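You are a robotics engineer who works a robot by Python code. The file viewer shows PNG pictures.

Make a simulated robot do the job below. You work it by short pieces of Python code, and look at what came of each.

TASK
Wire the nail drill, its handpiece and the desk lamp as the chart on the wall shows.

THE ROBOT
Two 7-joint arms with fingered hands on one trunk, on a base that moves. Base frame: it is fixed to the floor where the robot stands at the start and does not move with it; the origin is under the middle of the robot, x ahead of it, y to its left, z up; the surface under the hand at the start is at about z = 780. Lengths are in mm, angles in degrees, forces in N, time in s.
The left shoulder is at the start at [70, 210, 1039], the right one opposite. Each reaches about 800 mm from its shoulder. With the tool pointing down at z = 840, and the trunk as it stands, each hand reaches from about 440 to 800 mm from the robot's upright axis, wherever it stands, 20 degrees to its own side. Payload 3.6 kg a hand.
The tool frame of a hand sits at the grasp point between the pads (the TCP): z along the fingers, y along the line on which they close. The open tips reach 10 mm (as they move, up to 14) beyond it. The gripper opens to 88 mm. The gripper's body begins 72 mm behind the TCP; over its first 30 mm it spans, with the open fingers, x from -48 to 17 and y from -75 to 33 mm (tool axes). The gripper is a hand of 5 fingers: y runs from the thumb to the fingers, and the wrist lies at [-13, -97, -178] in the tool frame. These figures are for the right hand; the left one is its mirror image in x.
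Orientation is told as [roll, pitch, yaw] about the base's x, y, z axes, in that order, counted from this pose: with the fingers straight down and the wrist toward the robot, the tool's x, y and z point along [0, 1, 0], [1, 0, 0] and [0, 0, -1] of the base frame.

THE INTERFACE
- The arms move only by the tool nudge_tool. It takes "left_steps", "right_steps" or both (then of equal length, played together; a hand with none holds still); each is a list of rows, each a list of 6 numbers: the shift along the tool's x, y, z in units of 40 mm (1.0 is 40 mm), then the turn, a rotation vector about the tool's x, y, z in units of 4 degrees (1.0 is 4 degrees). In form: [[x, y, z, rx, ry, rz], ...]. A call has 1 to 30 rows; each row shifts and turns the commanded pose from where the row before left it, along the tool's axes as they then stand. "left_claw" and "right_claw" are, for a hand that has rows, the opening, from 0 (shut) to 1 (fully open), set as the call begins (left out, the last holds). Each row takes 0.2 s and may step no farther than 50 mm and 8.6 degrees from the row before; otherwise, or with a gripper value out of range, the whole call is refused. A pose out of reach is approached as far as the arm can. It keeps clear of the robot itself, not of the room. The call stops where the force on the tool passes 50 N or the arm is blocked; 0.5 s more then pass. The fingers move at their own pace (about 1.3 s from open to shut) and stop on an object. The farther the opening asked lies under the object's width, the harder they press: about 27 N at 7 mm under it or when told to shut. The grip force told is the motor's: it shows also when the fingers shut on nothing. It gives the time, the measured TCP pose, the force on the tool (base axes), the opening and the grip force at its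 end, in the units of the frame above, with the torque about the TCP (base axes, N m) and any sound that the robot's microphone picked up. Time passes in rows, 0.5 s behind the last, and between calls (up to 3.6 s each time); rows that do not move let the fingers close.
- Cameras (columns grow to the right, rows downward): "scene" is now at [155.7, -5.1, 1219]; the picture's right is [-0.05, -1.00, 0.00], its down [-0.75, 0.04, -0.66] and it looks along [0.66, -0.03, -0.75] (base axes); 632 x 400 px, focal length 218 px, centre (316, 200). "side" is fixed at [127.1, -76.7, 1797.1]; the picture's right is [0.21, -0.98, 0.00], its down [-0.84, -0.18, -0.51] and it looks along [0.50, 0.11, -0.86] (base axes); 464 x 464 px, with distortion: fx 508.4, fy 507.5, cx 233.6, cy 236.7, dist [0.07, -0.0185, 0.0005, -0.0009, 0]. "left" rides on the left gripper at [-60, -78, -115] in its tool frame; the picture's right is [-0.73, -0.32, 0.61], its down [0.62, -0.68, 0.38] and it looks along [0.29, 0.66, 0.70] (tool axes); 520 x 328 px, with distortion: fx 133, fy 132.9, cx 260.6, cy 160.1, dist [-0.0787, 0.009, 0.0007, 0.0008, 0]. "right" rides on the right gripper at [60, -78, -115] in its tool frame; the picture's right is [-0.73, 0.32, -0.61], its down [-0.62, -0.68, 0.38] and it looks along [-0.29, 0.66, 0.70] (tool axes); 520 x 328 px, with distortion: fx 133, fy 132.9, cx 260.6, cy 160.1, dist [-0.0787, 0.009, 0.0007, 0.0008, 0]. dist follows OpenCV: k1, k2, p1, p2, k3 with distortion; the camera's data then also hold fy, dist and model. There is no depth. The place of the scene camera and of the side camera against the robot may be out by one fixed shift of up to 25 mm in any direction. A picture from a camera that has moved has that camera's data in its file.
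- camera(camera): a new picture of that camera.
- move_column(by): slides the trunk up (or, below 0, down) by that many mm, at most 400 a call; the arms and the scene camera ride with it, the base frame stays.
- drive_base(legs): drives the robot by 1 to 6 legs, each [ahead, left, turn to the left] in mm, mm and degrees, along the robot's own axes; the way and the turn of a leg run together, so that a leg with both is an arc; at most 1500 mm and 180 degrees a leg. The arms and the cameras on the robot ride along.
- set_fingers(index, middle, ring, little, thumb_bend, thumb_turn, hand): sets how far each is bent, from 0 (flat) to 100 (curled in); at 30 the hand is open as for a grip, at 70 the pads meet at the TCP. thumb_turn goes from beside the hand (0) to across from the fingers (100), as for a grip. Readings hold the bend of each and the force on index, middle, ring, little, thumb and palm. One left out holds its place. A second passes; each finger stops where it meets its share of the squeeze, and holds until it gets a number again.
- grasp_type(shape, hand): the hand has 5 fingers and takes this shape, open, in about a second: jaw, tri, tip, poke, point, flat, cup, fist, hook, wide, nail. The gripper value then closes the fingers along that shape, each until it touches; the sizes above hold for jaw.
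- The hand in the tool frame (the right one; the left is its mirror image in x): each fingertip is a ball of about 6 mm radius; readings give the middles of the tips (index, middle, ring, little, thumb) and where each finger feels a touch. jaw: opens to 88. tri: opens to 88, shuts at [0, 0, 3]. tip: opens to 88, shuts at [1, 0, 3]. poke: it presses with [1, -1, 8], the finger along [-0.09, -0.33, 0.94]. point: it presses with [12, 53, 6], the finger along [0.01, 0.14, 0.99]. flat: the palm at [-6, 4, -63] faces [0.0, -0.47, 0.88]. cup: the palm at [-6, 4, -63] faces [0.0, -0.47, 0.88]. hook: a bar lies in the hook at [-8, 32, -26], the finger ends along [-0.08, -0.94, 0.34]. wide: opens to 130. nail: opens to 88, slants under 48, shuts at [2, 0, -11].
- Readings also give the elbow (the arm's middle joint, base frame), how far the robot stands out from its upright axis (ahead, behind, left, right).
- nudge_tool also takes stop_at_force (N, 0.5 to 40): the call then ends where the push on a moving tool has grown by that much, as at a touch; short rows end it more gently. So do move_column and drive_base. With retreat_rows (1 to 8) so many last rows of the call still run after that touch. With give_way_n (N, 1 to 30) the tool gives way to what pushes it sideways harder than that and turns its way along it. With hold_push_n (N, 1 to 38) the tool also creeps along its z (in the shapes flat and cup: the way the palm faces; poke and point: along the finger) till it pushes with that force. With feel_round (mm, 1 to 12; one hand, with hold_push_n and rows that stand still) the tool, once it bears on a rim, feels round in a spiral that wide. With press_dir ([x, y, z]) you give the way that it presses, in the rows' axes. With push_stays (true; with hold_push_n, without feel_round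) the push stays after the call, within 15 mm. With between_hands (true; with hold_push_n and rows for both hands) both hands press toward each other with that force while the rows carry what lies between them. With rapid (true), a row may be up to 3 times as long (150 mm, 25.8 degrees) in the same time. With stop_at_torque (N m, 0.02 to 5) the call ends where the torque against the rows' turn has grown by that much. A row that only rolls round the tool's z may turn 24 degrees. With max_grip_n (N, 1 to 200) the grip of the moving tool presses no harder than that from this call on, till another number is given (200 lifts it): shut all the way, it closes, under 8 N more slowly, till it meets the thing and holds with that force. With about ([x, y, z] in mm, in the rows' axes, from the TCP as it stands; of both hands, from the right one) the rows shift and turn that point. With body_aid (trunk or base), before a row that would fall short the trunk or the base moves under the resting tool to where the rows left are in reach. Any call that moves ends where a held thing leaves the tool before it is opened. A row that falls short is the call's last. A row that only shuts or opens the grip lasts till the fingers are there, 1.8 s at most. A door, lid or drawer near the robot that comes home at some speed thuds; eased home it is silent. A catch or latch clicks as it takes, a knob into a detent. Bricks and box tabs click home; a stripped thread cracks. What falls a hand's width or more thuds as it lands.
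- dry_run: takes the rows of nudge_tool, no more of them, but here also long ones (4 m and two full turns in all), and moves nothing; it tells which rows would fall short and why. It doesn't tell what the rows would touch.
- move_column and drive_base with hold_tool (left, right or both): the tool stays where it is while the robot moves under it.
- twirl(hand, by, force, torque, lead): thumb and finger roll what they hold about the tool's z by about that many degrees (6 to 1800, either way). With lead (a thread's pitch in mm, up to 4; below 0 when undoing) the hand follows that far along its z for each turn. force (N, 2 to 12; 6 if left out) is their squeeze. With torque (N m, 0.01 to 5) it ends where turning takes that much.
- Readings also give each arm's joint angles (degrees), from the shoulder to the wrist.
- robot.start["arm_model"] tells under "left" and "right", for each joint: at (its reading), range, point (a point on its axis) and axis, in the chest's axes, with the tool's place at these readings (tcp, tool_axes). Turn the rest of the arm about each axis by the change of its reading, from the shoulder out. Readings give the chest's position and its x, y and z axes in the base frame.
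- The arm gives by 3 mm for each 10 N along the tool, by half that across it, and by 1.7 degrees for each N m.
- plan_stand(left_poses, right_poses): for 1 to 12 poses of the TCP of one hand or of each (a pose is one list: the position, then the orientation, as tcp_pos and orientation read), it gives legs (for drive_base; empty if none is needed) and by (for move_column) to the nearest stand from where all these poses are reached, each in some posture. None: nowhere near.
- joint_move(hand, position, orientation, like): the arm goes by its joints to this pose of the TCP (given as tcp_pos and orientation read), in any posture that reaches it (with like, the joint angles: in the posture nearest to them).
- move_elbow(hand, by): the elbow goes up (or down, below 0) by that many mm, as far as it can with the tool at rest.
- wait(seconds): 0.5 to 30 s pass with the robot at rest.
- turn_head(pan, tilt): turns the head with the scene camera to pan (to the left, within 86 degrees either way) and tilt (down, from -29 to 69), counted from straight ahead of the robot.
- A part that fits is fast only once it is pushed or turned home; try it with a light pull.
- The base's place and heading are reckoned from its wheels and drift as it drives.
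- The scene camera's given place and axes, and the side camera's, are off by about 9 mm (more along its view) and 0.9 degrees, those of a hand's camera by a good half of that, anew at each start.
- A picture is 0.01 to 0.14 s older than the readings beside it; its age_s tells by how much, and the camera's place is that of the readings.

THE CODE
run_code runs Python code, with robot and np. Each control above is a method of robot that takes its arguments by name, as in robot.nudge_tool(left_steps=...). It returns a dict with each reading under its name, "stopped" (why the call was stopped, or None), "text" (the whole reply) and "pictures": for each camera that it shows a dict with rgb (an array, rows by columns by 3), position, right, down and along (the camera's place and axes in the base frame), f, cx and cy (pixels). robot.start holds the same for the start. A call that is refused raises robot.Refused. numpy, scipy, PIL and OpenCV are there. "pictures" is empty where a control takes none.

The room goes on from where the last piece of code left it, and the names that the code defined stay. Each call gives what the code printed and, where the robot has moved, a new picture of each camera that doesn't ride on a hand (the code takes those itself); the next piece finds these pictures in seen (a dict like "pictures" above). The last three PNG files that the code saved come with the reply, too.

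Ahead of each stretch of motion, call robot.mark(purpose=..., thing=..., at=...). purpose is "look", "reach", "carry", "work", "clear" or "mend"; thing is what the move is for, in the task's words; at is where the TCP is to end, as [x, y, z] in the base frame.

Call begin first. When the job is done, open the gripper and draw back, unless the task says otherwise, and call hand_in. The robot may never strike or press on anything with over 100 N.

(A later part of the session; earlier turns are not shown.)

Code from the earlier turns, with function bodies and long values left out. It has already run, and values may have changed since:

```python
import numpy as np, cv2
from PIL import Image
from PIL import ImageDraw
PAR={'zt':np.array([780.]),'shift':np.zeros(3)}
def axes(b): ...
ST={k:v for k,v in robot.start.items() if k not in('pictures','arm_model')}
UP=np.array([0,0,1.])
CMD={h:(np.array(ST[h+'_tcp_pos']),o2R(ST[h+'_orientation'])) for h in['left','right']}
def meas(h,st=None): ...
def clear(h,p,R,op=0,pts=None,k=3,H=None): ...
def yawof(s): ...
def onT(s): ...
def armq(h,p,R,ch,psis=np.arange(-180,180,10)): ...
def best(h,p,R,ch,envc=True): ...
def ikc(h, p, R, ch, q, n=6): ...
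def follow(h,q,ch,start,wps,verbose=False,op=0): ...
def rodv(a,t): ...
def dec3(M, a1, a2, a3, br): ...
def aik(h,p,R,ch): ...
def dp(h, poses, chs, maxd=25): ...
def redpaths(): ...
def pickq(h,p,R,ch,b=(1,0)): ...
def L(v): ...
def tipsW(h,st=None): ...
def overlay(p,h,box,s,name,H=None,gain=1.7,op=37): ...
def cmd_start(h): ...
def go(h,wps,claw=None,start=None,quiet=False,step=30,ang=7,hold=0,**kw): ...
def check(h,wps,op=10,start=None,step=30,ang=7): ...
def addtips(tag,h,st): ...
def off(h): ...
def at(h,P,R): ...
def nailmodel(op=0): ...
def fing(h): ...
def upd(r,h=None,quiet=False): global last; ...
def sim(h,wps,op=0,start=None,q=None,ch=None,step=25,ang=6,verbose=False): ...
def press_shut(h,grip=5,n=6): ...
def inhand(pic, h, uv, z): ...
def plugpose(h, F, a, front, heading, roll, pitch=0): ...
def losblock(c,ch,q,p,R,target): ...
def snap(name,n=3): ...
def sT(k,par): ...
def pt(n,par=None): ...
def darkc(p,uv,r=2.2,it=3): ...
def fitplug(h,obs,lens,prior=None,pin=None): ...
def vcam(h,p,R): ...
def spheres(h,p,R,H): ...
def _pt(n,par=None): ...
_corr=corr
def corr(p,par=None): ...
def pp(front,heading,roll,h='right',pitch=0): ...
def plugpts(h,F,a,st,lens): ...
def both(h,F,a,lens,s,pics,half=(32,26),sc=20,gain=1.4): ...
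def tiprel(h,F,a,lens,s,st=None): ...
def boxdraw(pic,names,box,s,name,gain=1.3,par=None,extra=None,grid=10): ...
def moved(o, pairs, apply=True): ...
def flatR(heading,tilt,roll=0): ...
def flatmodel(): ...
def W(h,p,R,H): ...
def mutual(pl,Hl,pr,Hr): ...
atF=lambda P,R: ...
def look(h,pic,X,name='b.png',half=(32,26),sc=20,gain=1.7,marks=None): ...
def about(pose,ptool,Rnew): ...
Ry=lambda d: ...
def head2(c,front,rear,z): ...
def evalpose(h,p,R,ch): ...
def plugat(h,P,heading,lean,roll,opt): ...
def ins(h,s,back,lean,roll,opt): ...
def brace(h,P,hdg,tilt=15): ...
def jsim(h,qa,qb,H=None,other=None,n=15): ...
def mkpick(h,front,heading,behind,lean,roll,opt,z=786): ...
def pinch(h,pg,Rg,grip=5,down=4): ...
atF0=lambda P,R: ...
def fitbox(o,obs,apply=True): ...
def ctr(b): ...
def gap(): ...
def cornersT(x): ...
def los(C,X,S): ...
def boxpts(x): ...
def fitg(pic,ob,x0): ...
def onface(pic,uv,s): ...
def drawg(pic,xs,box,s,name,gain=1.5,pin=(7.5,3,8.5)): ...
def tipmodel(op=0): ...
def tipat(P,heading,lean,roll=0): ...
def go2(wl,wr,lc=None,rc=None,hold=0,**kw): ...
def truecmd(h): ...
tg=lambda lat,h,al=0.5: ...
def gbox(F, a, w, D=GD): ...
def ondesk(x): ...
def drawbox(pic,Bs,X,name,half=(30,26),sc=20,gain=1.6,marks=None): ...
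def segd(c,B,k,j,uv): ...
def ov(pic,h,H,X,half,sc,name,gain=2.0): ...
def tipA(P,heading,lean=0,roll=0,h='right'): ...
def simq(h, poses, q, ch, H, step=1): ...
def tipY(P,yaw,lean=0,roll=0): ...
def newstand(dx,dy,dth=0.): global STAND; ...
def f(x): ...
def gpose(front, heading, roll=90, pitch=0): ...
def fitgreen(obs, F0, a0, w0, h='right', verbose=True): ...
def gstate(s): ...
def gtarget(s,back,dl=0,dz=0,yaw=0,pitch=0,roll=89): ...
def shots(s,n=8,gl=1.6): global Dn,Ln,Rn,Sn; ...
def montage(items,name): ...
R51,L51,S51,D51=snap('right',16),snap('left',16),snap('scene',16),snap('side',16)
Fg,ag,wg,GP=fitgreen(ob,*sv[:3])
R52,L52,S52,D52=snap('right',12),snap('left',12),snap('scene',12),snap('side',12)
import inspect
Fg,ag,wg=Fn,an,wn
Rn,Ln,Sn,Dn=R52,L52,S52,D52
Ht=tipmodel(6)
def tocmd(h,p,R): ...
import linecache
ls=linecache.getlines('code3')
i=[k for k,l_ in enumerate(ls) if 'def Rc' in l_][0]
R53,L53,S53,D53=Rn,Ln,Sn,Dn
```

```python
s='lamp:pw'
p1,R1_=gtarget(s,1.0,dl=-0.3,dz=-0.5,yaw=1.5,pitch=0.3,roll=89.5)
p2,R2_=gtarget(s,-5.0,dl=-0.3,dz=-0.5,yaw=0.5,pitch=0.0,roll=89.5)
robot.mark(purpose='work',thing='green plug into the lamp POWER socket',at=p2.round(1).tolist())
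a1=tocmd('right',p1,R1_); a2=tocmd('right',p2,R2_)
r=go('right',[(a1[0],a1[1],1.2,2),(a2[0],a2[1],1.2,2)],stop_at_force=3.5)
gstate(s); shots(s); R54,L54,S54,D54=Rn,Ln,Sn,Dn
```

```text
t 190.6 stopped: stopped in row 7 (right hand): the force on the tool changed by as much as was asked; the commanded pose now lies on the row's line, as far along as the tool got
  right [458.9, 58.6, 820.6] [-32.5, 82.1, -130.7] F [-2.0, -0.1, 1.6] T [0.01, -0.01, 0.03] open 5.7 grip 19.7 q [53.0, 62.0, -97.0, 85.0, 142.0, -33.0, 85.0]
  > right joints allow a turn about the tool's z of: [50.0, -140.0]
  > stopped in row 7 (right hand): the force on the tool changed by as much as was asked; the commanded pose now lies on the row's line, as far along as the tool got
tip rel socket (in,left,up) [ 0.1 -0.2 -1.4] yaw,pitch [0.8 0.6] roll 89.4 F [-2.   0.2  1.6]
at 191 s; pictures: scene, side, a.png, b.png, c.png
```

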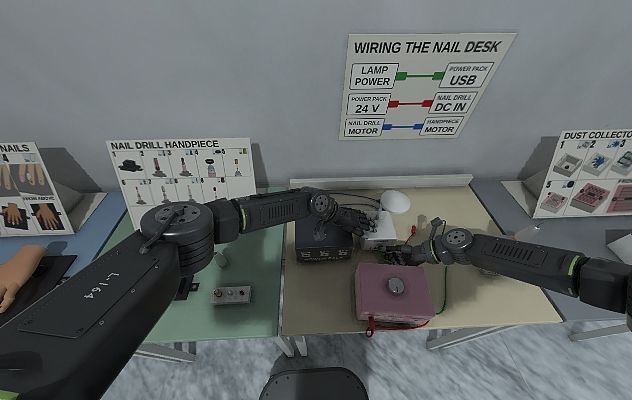

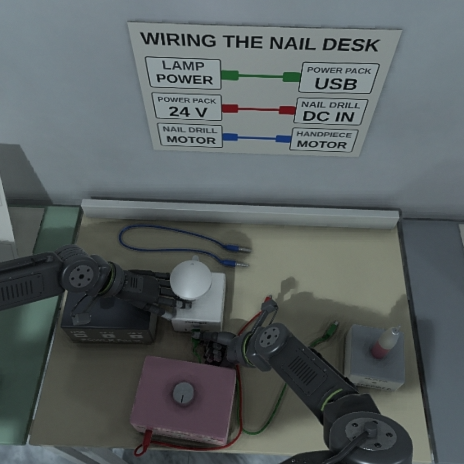

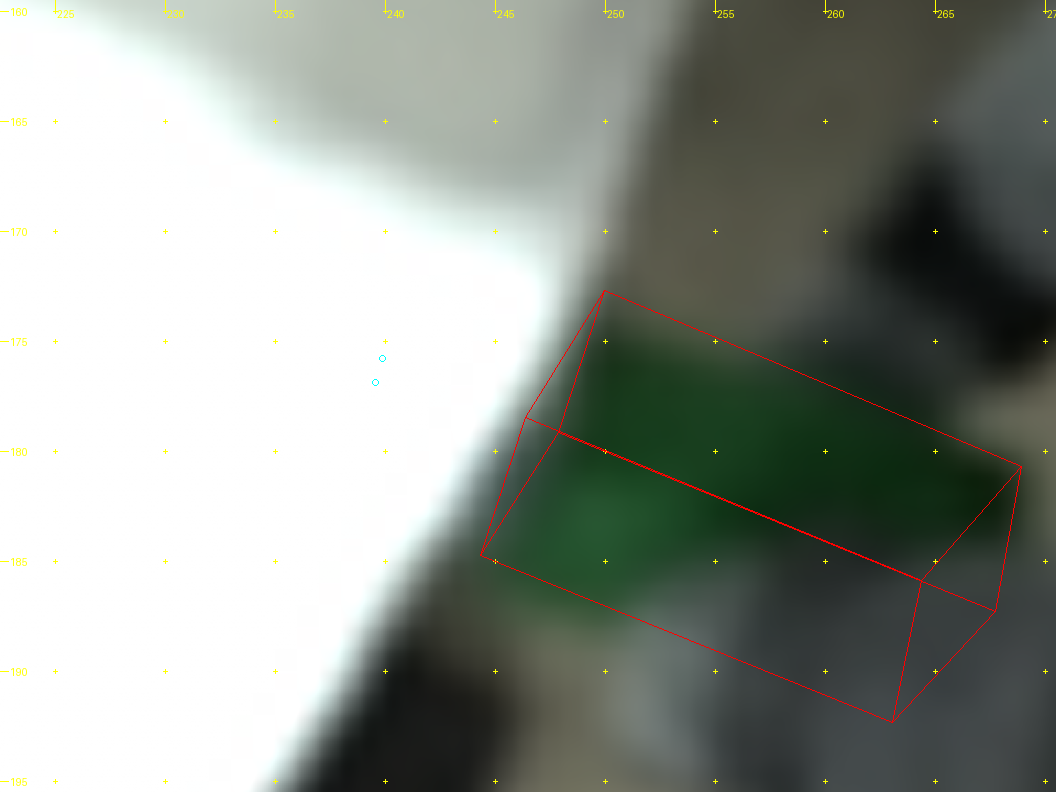

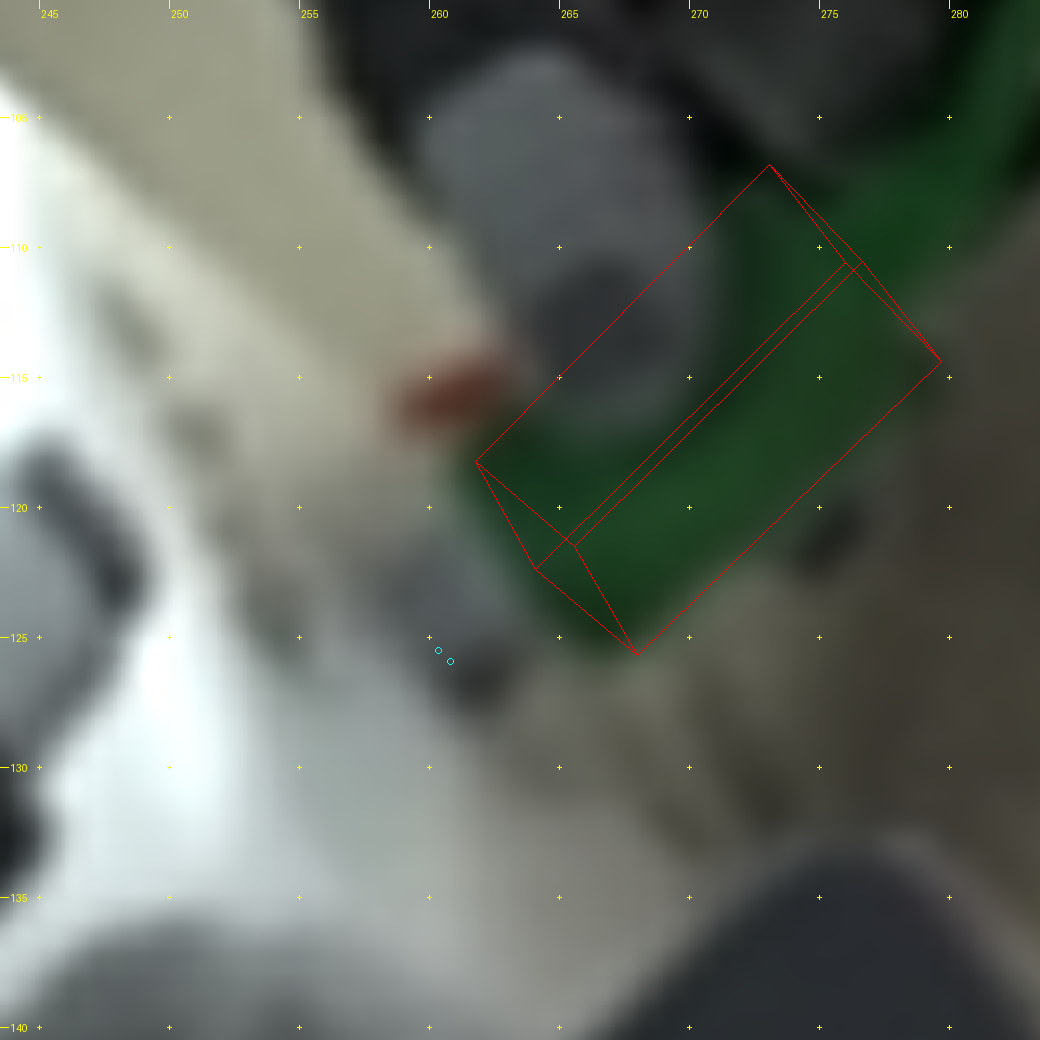

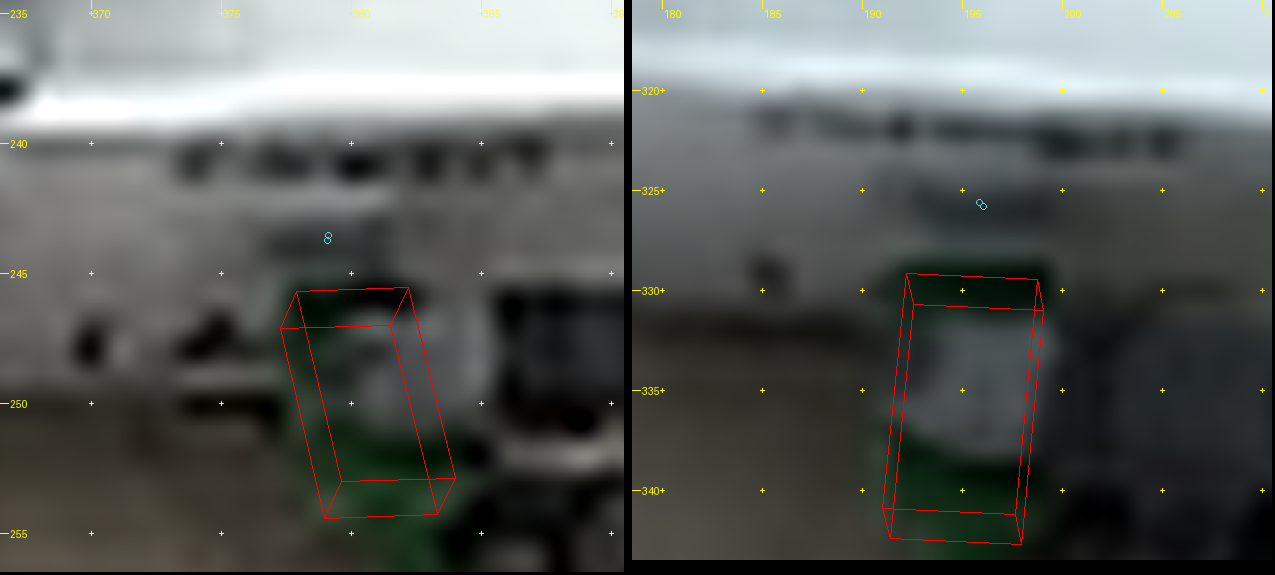

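```python
nm=sorted([k for k in globals() if len(k)==3 and k[0]=='L' and k[1:].isdigit() and int(k[1:])>=44]); print([(k,np.round(globals()[k]['position'],1).tolist()) for k in nm])
def crop(pic,box,s,lo=None,hi=None,gray=False):
    a=pic['rgb'][box[1]:box[3]+1,box[0]:box[2]+1].astype(float)
    if gray: a=np.repeat(a.mean(2,keepdims=True),3,2)
    lo=np.percentile(a,1) if lo is None else lo; hi=np.percentile(a,99) if hi is None else hi
    a=np.clip((a-lo)/(hi-lo),0,1)*255
    im=Image.fromarray(a.astype(np.uint8)).resize((a.shape[1]*s,a.shape[0]*s),Image.BICUBIC); d=ImageDraw.Draw(im)
    for u in range(-(-box[0]//5)*5,box[2]+1,5):
        d.text(((u-box[0]+.5)*s+2,2),str(u),fill='yellow')
        for v in range(-(-box[1]//5)*5,box[3]+1,5):
            x,y=(u-box[0]+.5)*s,(v-box[1]+.5)*s; d.line([x-2,y,x+2,y],fill='yellow'); d.line([x,y-2,x,y+2],fill='yellow')
    for v in range(-(-box[1]//5)*5,box[3]+1,5): d.text((2,(v-box[1]+.5)*s),str(v),fill='yellow')
    return im
def sheet(ims,name,nc=3):
    w=max(i.size[0] for i in ims)+4; h=max(i.size[1] for i in ims)+4; im=Image.new('RGB',(w*min(nc,len(ims)),h*(-(-len(ims)//nc))))
    for k,i in enumerate(ims): im.paste(i,(w*(k%nc),h*(k//nc)))
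    im.save(name)
L54b=snap('left',20)
sheet([crop(globals()[k],(252,112,274,134),22,20,120) for k in nm[-5:]]+[crop(L54b,(252,112,274,134),22,20,120)],'a.png')
```

```text
[('L44', [409.8, 232.6, 934.1]), ('L46', [409.1, 231.1, 936.1]), ('L47', [410.4, 239.1, 968.1]), ('L48', [410.2, 239.2, 968.1]), ('L50', [414.7, 235.3, 933.1]), ('L51', [415.8, 233.9, 936.4]), ('L52', [415.5, 234.2, 936.4]), ('L53', [415.5, 234.4, 936.3]), ('L54', [415.3, 234.3, 936.7])]
at 191 s; pictures: a.png
```

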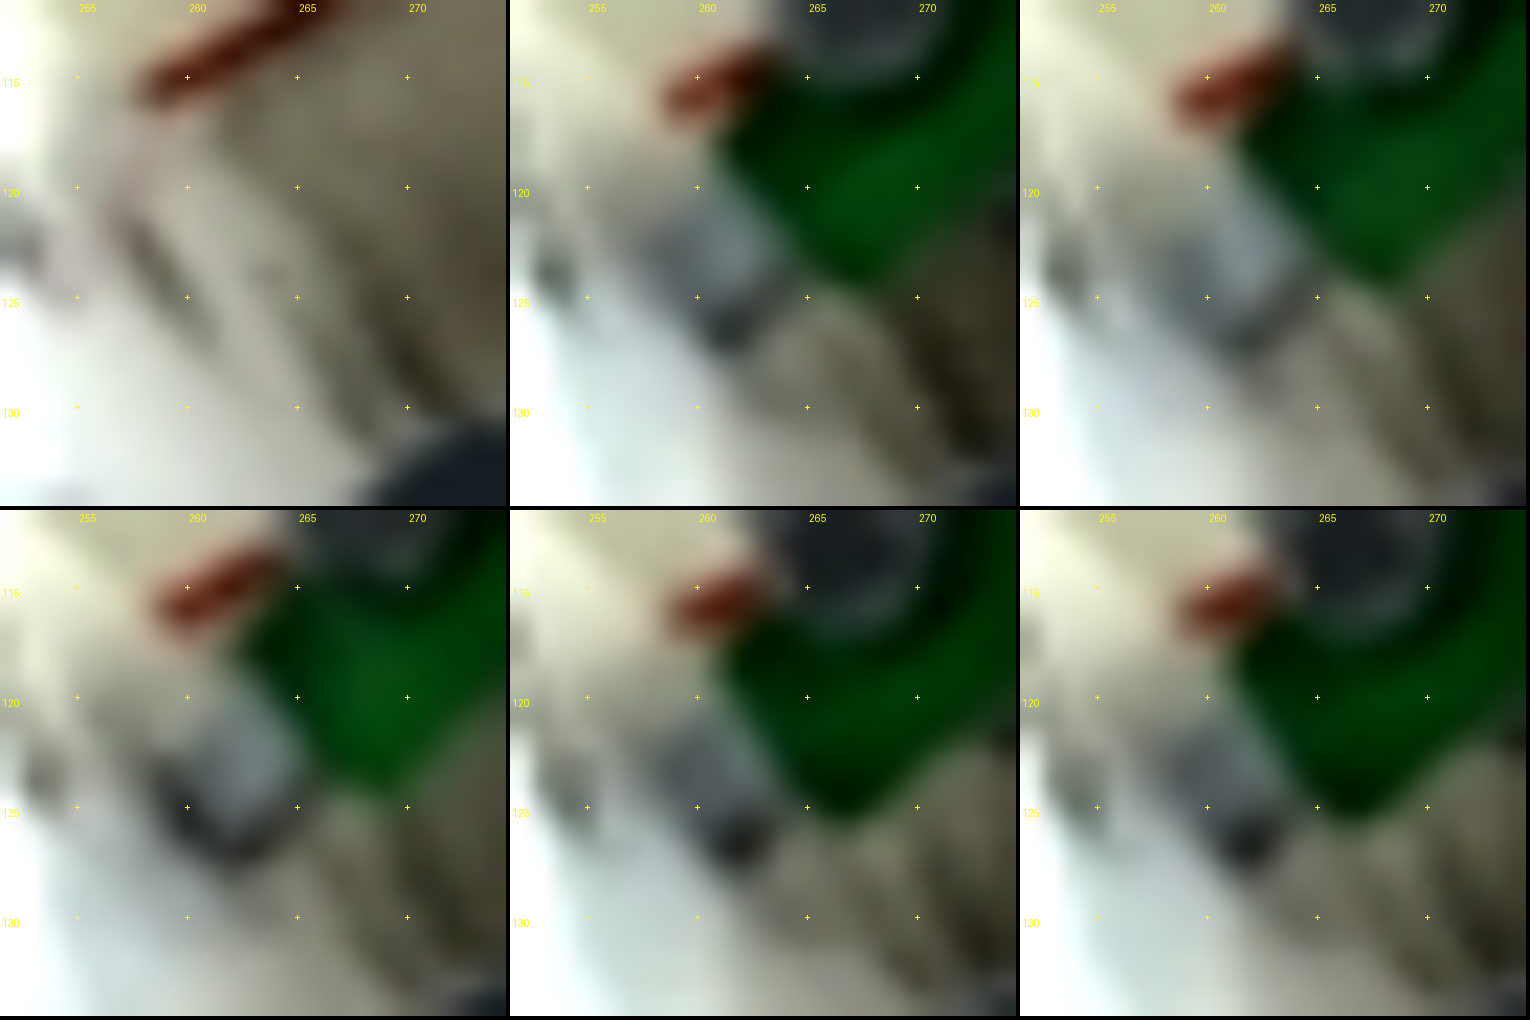

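```python
print(np.round(ST['right_fingertips'],1)[[0,4]].tolist(),np.round(R53['st']['right_fingertips'],1)[[0,4]].tolist(),np.round(R51['st']['right_fingertips'],1)[[0,4]].tolist())
for k in (R51,R52,R53,R54): print(np.round(meas('right',k['st'])[0],1),np.round(k['st']['right_contact_force'],1))
R54b=snap('right',20)
sheet([crop(R53,(238,166,274,196),20,10,130),crop(R54b,(238,166,274,196),20,10,130),crop(L53,(253,100,289,130),20,10,130),crop(L54b,(253,100,289,130),20,10,130)],'a.png',2)
D54b=snap('side',24); S54b=snap('scene',24)
sheet([crop(D53,(186,320,206,346),22,10,130),crop(D54b,(186,320,206,346),22,10,130),crop(D51,(186,320,206,346),22,10,130),crop(S53,(370,236,390,256),22,10,150),crop(S54b,(370,236,390,256),22,10,150),crop(S51,(370,236,390,256),22,10,150)],'b.png',3)
```

```text
[[0.7, 7.8, 4.0], [-0.9, -8.2, 1.4]] [[0.7, 7.8, 4.0], [0.2, -8.0, 2.2]] [[0.6, 9.7, 2.6], [-0.7, -7.7, 1.8]]
[459.7  57.5 820.6] [-3.7 -1.  -1.2]
[457.   59.7 824.2] [ 0.7  0.4 -1. ]
[456.1  58.5 821.4] [0.7 0.3 1.1]
[458.9  58.6 820.6] [-2.  -0.1  1.6]
at 191 s; pictures: a.png, b.png
```

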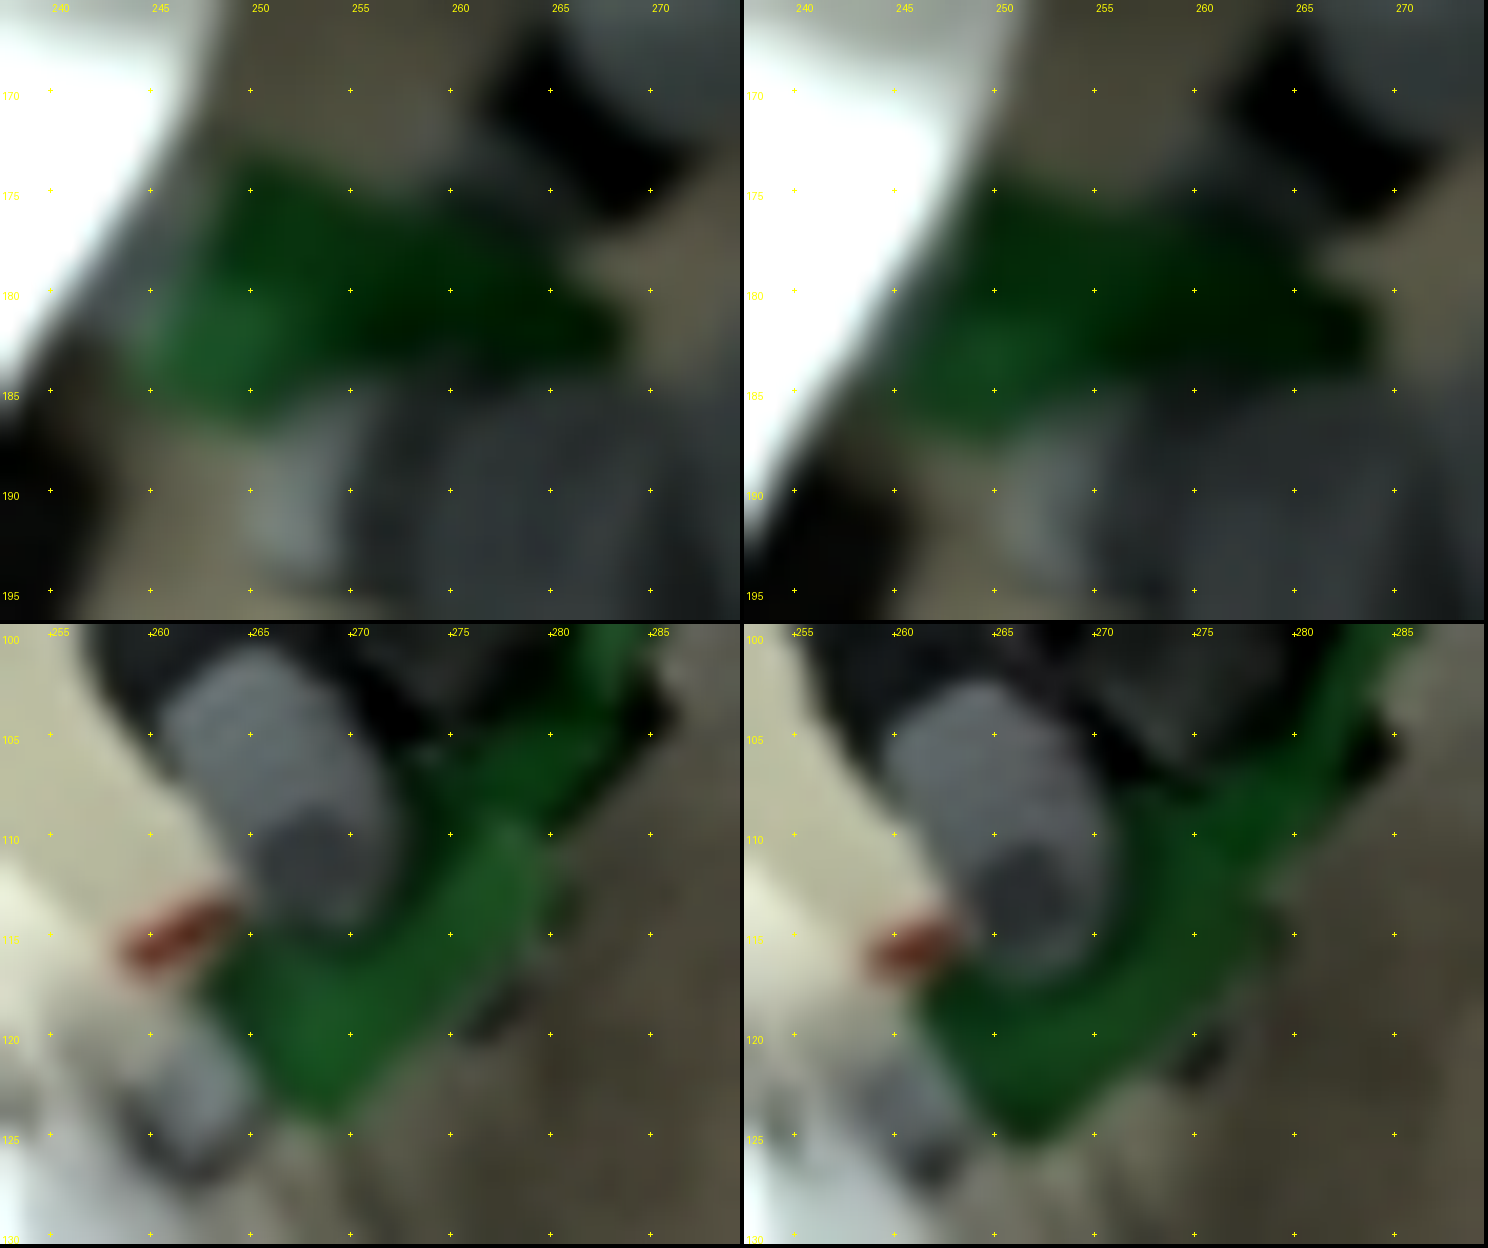

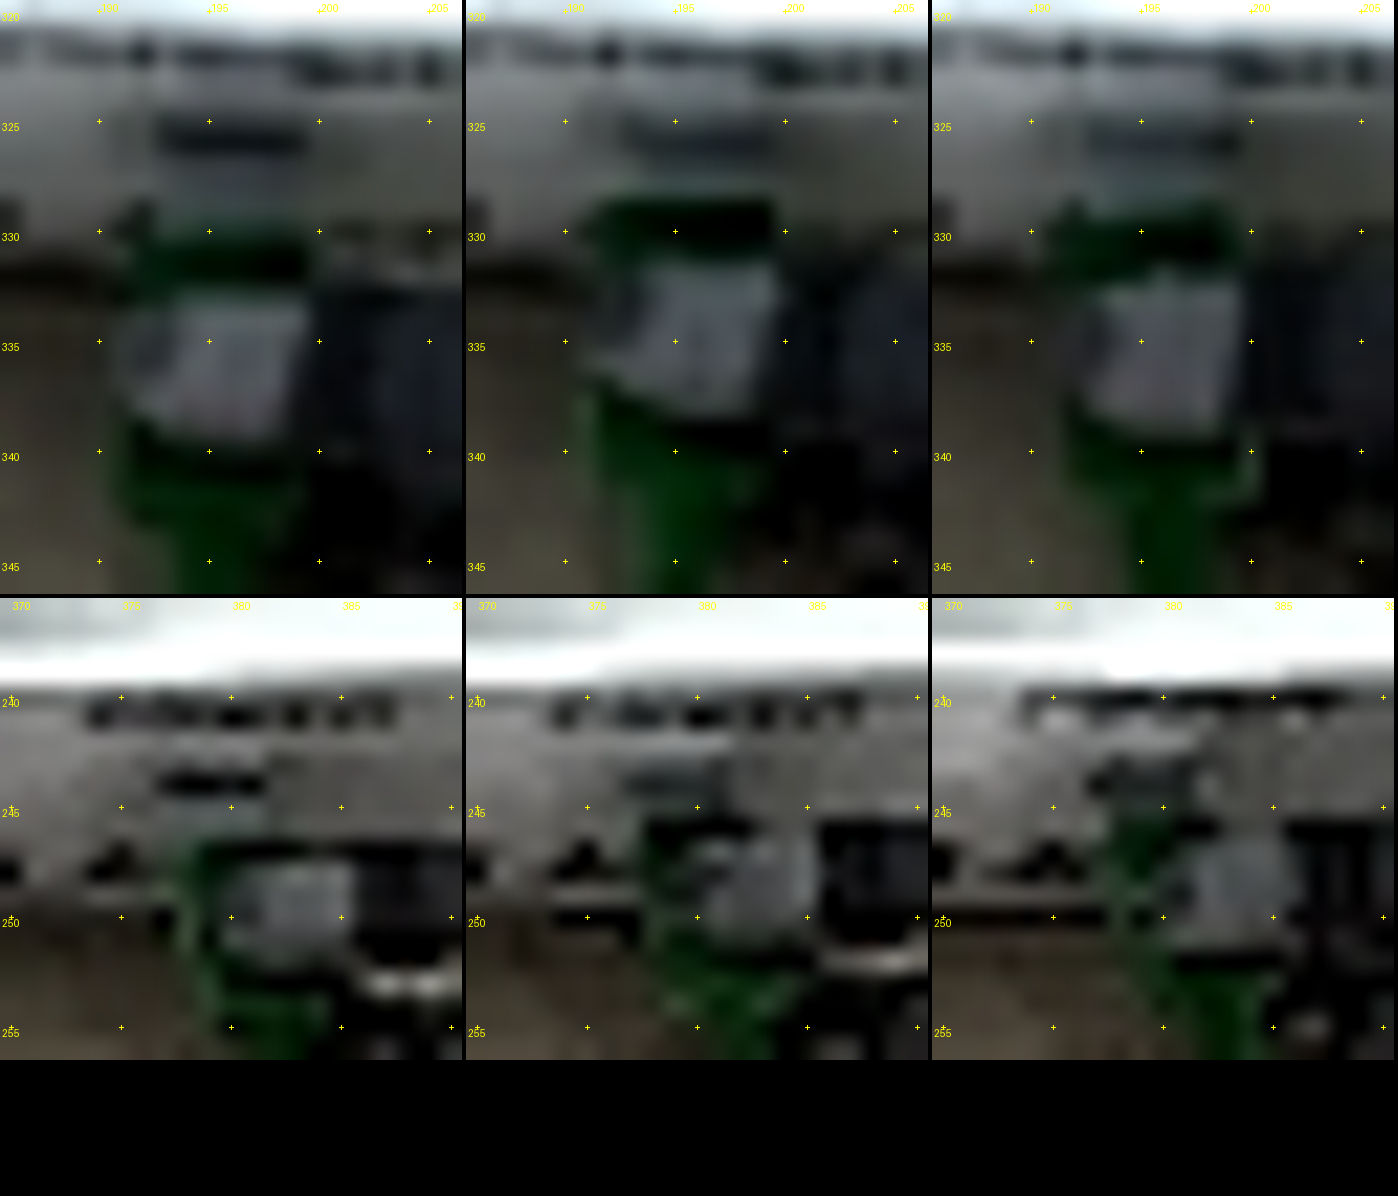

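```python
sv53=(Fg.copy(),ag.copy(),wg.copy())
def gst(st,F,a,w,s='lamp:pw'):
    p,R=meas('right',st); f,l=axes(PAR[s.split(':')[0]]); M=np.array([f,l,UP]); a_=M@R@a; w_=M@R@w
    print('  tip',(M@(p+R@(F+a*GP)-pt(s))).round(1),'front',(M@(p+R@F-pt(s))).round(1),'yaw,pitch',np.degrees([np.arctan2(a_[1],a_[0]),np.arcsin(a_[2])]).round(1),'roll',np.degrees(np.arctan2(w_[2],w_[1])).round(1))
A_=np.array
o53=[(R53,{'tFR':A_([249.0,172.5]),'bFL':A_([243.3,185.2,0.7]),'tBR':A_([269.2,180.5,0.8])},[('tFR','tBR',(255,174.8)),('bFL','bBL',(249,187.2))],1.0),
     (L53,{'tFL':A_([261.7,117.8]),'bFR':A_([268.6,125.4]),'rel':A_([282,104,0.8])},[('bFR','bBR',(272,122)),('bFR','bBR',(276,118))],1.0)]
F3=fitgreen(o53,*sv53); gst(R53['st'],*F3[:3])
o54=[(R54b,{'tFR':A_([249.3,173.8,0.6]),'bFL':A_([244.3,186.2,0.7]),'tBR':A_([269.4,180.3,0.8])},[('tFR','tBR',(255,175.5)),('bFL','bBL',(249,187.9))],1.0),
     (L54b,{'tFL':A_([260.6,118.2]),'bFR':A_([266.3,126.2]),'rel':A_([280.5,106.3,0.8])},[('bFR','bBR',(271,122.5)),('bFR','bBR',(275,119))],1.0)]
F4=fitgreen(o54,*sv53); gst(R54b['st'],*F4[:3])
```

```text
dF [ 0.4  0.4 -0.3] rot [ 0.5 -0.8 -0.5] +- [0.9 1.  1.2 3.3 1.8 1.8] pin 9.0 shifts [ 0.8 -0.  -0.3  1.2] maxres 1.2
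  tip [-2.5  0.5 -0.9] front [-11.5  -0.   -1.1] yaw,pitch [3.4 1.1] roll 89.9
dF [ 0.3 -1.5 -0. ] rot [ 2.4 -0.2 -3.8] +- [1.  1.  1.2 3.3 1.8 2. ] pin 9.0 shifts [ 0.4  0.4 -0.5  0.6] maxres 0.8
  tip [ 0.5 -0.2  0.8] front [-8.4 -0.3  0. ] yaw,pitch [1.2 4.8] roll 90.7
at 191 s; pictures: none, as the robot has not moved
```

```python
Fg,ag,wg=F4[:3]; s='lamp:pw'
pa,Ra=gtarget(s,-1.0,dl=-0.3,dz=-0.2,yaw=0.7,pitch=0.5,roll=90)
pb_,Rb=gtarget(s,-6.0,dl=-0.3,dz=-0.2,yaw=0.3,pitch=-2.0,roll=90)
print(clear('right',pa,Ra,H=Ht),clear('right',pb_,Rb,H=Ht))
# commanded = measured + the sag seen in free air
sag=np.array([-0.6,0.2,0.3])
robot.mark(purpose='work',thing='green plug into the lamp POWER socket',at=pb_.round(1).tolist())
print(CMD['right'][0]-meas('right')[0], truecmd('right')-meas('right')[0])
```

```text
[(4, 'drill', 'little'), (15, 'lamp', 'thumb'), (71, 'knob', 'little')] [(9, 'drill', 'little'), (9, 'lamp', 'thumb'), (73, 'knob', 'little')]
[0. 0. 0.] [1.69373415 0.20294096 0.54118   ]
at 191 s; pictures: scene, side
```

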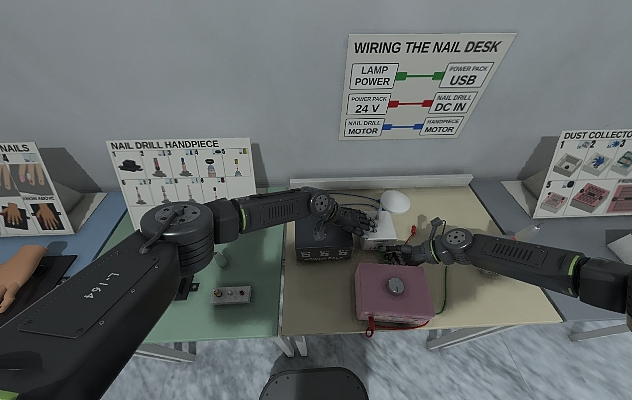

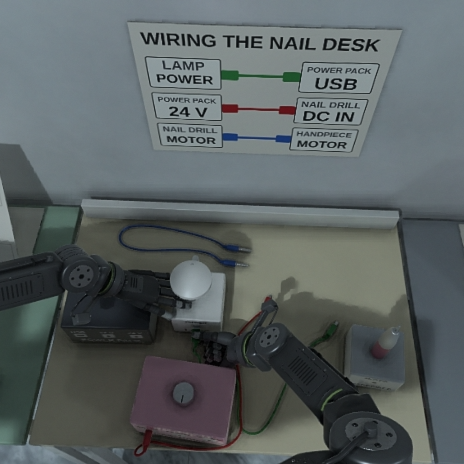

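```python
r=go('right',[(pa,Ra,1.0,1.5),(pb_,Rb,1.0,1.5)],stop_at_force=6)
print(np.round(ST['right_fingertips'],1)[[0,4]].tolist())
gstate(s); shots(s); R55,L55,S55,D55=Rn,Ln,Sn,Dn
```

```text
t 192.9 stopped: stopped in row 9 (right hand): the force on the tool changed by as much as was asked; the commanded pose now lies on the row's line, as far along as the tool got
  right [460.9, 58.7, 823.2] [-49.0, 76.7, -147.9] F [-3.8, -0.8, 1.5] T [0.02, -0.04, 0.01] open 5.5 grip 19.9 q [56.0, 61.0, -100.0, 84.0, 140.0, -37.0, 94.0]
  > right joints allow a turn about the tool's z of: [50.0, -150.0]
  > stopped in row 9 (right hand): the force on the tool changed by as much as was asked; the commanded pose now lies on the row's line, as far along as the tool got
[[0.8, 8.7, 3.3], [-1.5, -7.0, 1.8]]
tip rel socket (in,left,up) [ 2.6 -0.8  0.7] yaw,pitch [ 0.3 -1.3] roll 90.4 F [-3.9 -0.2  1.5]
at 193 s; pictures: scene, side, a.png, b.png, c.png
```

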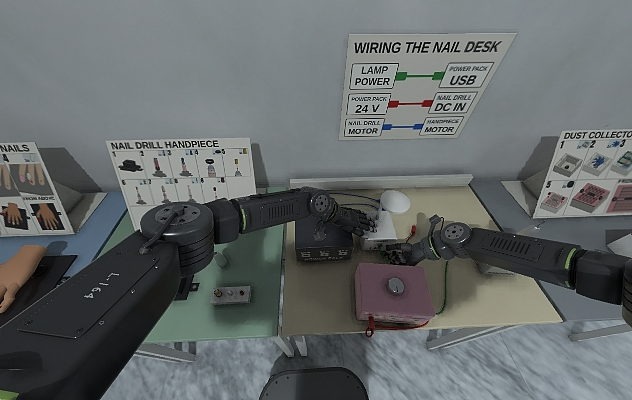

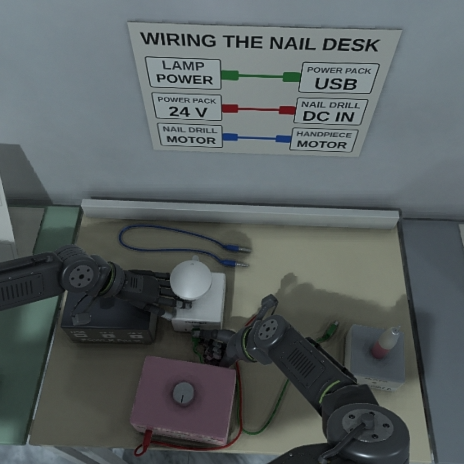

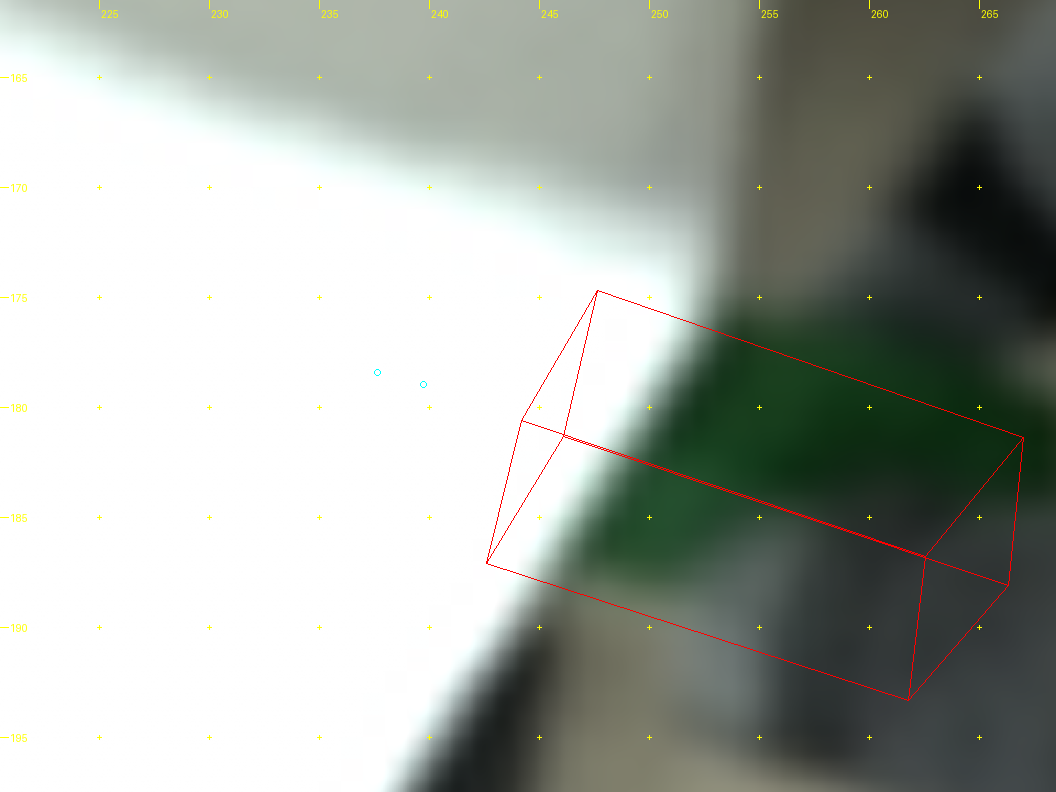

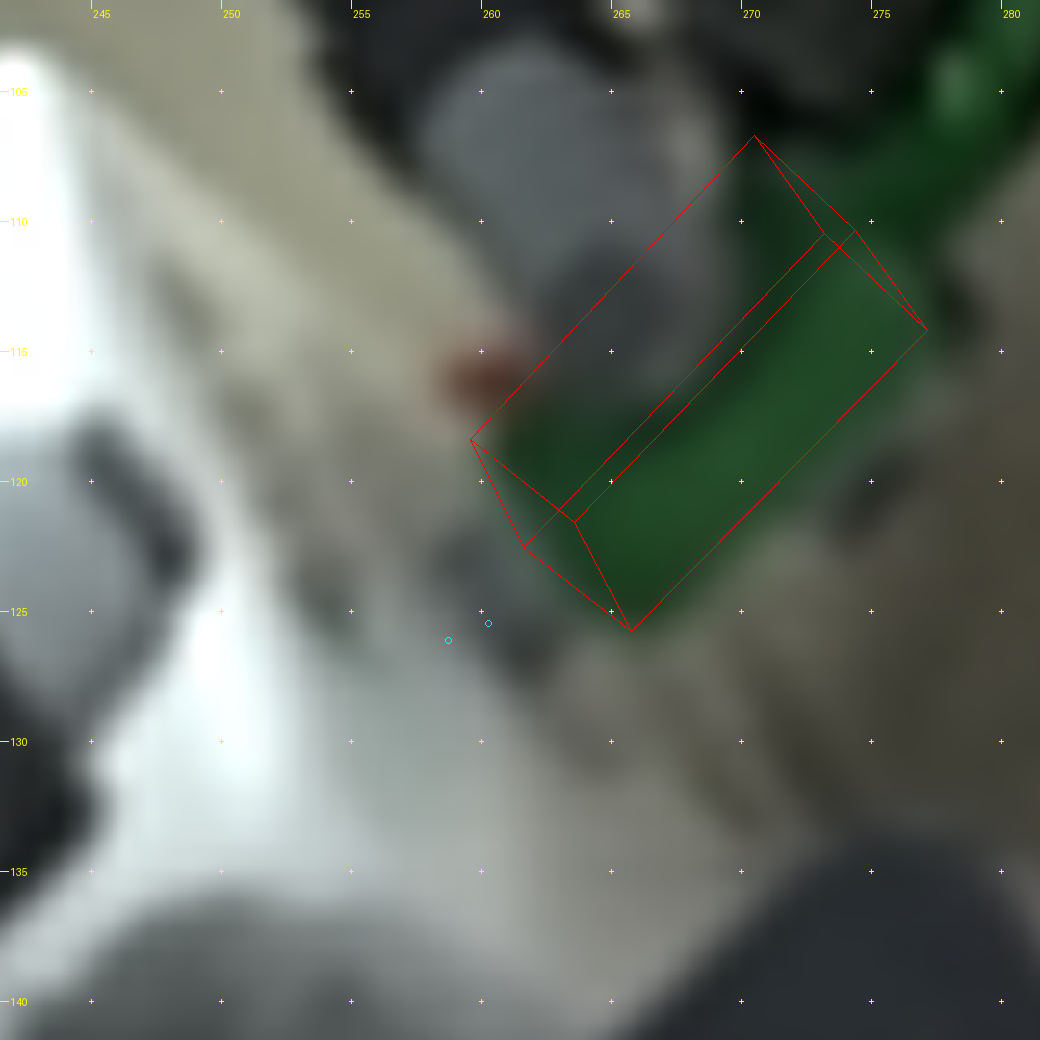

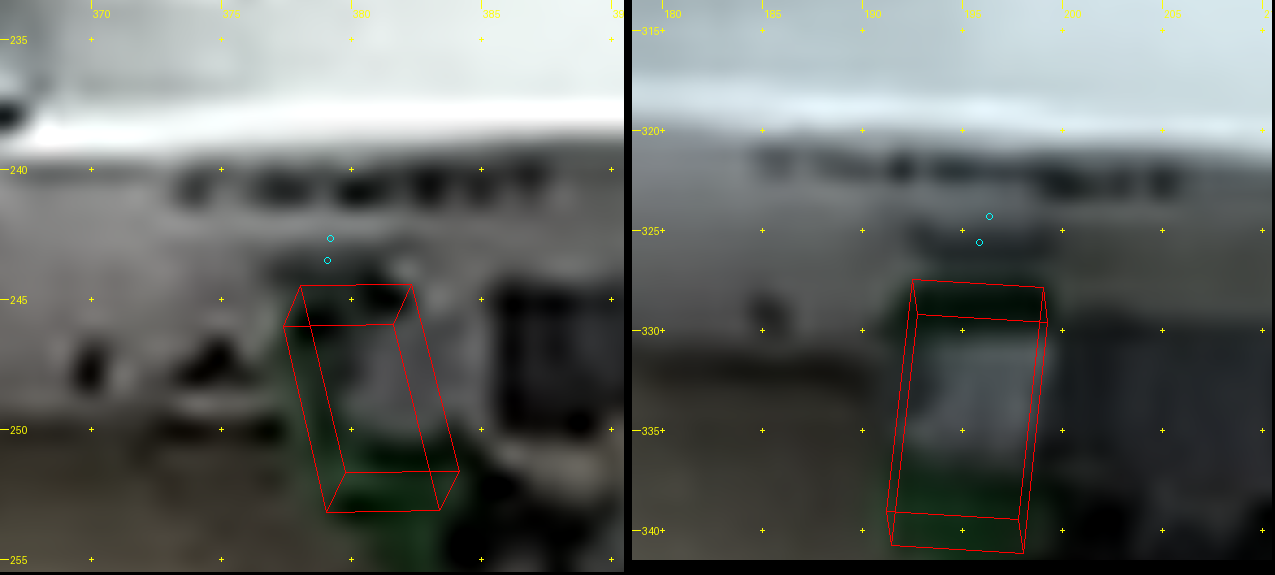

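```python
p,R=meas('right'); fL,lLa=axes(PAR['lamp'])
tg=p+fL*9.5+lLa*0.2-UP*0.3
print(clear('right',p+fL*8,R,H=Ht))
robot.mark(purpose='work',thing='green plug home in the lamp POWER socket',at=(p+fL*7).round(1).tolist())
r=go('right',[(tg,R,1.2,1.5)],stop_at_force=11)
print(np.round(ST['right_fingertips'],1)[[0,4]].tolist()); print([l_ for l_ in r['text'].split('\n') if 'heard' in l_])
gstate(s); shots(s); R56,L56,S56,D56=Rn,Ln,Sn,Dn
```

```text
[(5, 'lamp', 'thumb'), (14, 'drill', 'little'), (75, 'stem', 'thumb')]
t 195.2 stopped: stopped in row 8 (right hand): the force on the tool changed by as much as was asked; the commanded pose now lies on the row's line, as far along as the tool got
  right [463.5, 58.0, 821.8] [-49.7, 76.1, -148.2] F [-8.5, -1.4, 1.8] T [0.01, -0.06, 0.05] open 5.7 grip 19.8 q [57.0, 60.0, -100.0, 82.0, 140.0, -38.0, 94.0]
  > right joints allow a turn about the tool's z of: [50.0, -150.0]
  > stopped in row 8 (right hand): the force on the tool changed by as much as was asked; the commanded pose now lies on the row's line, as far along as the tool got
[[0.8, 8.7, 3.3], [-2.9, -6.6, 1.2]]
[]
tip rel socket (in,left,up) [ 5.  -1.7 -1. ] yaw,pitch [ 0.6 -1.9] roll 90.3 F [-8.6 -0.2  1.8]
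at 195 s; pictures: scene, side, a.png, b.png, c.png
```

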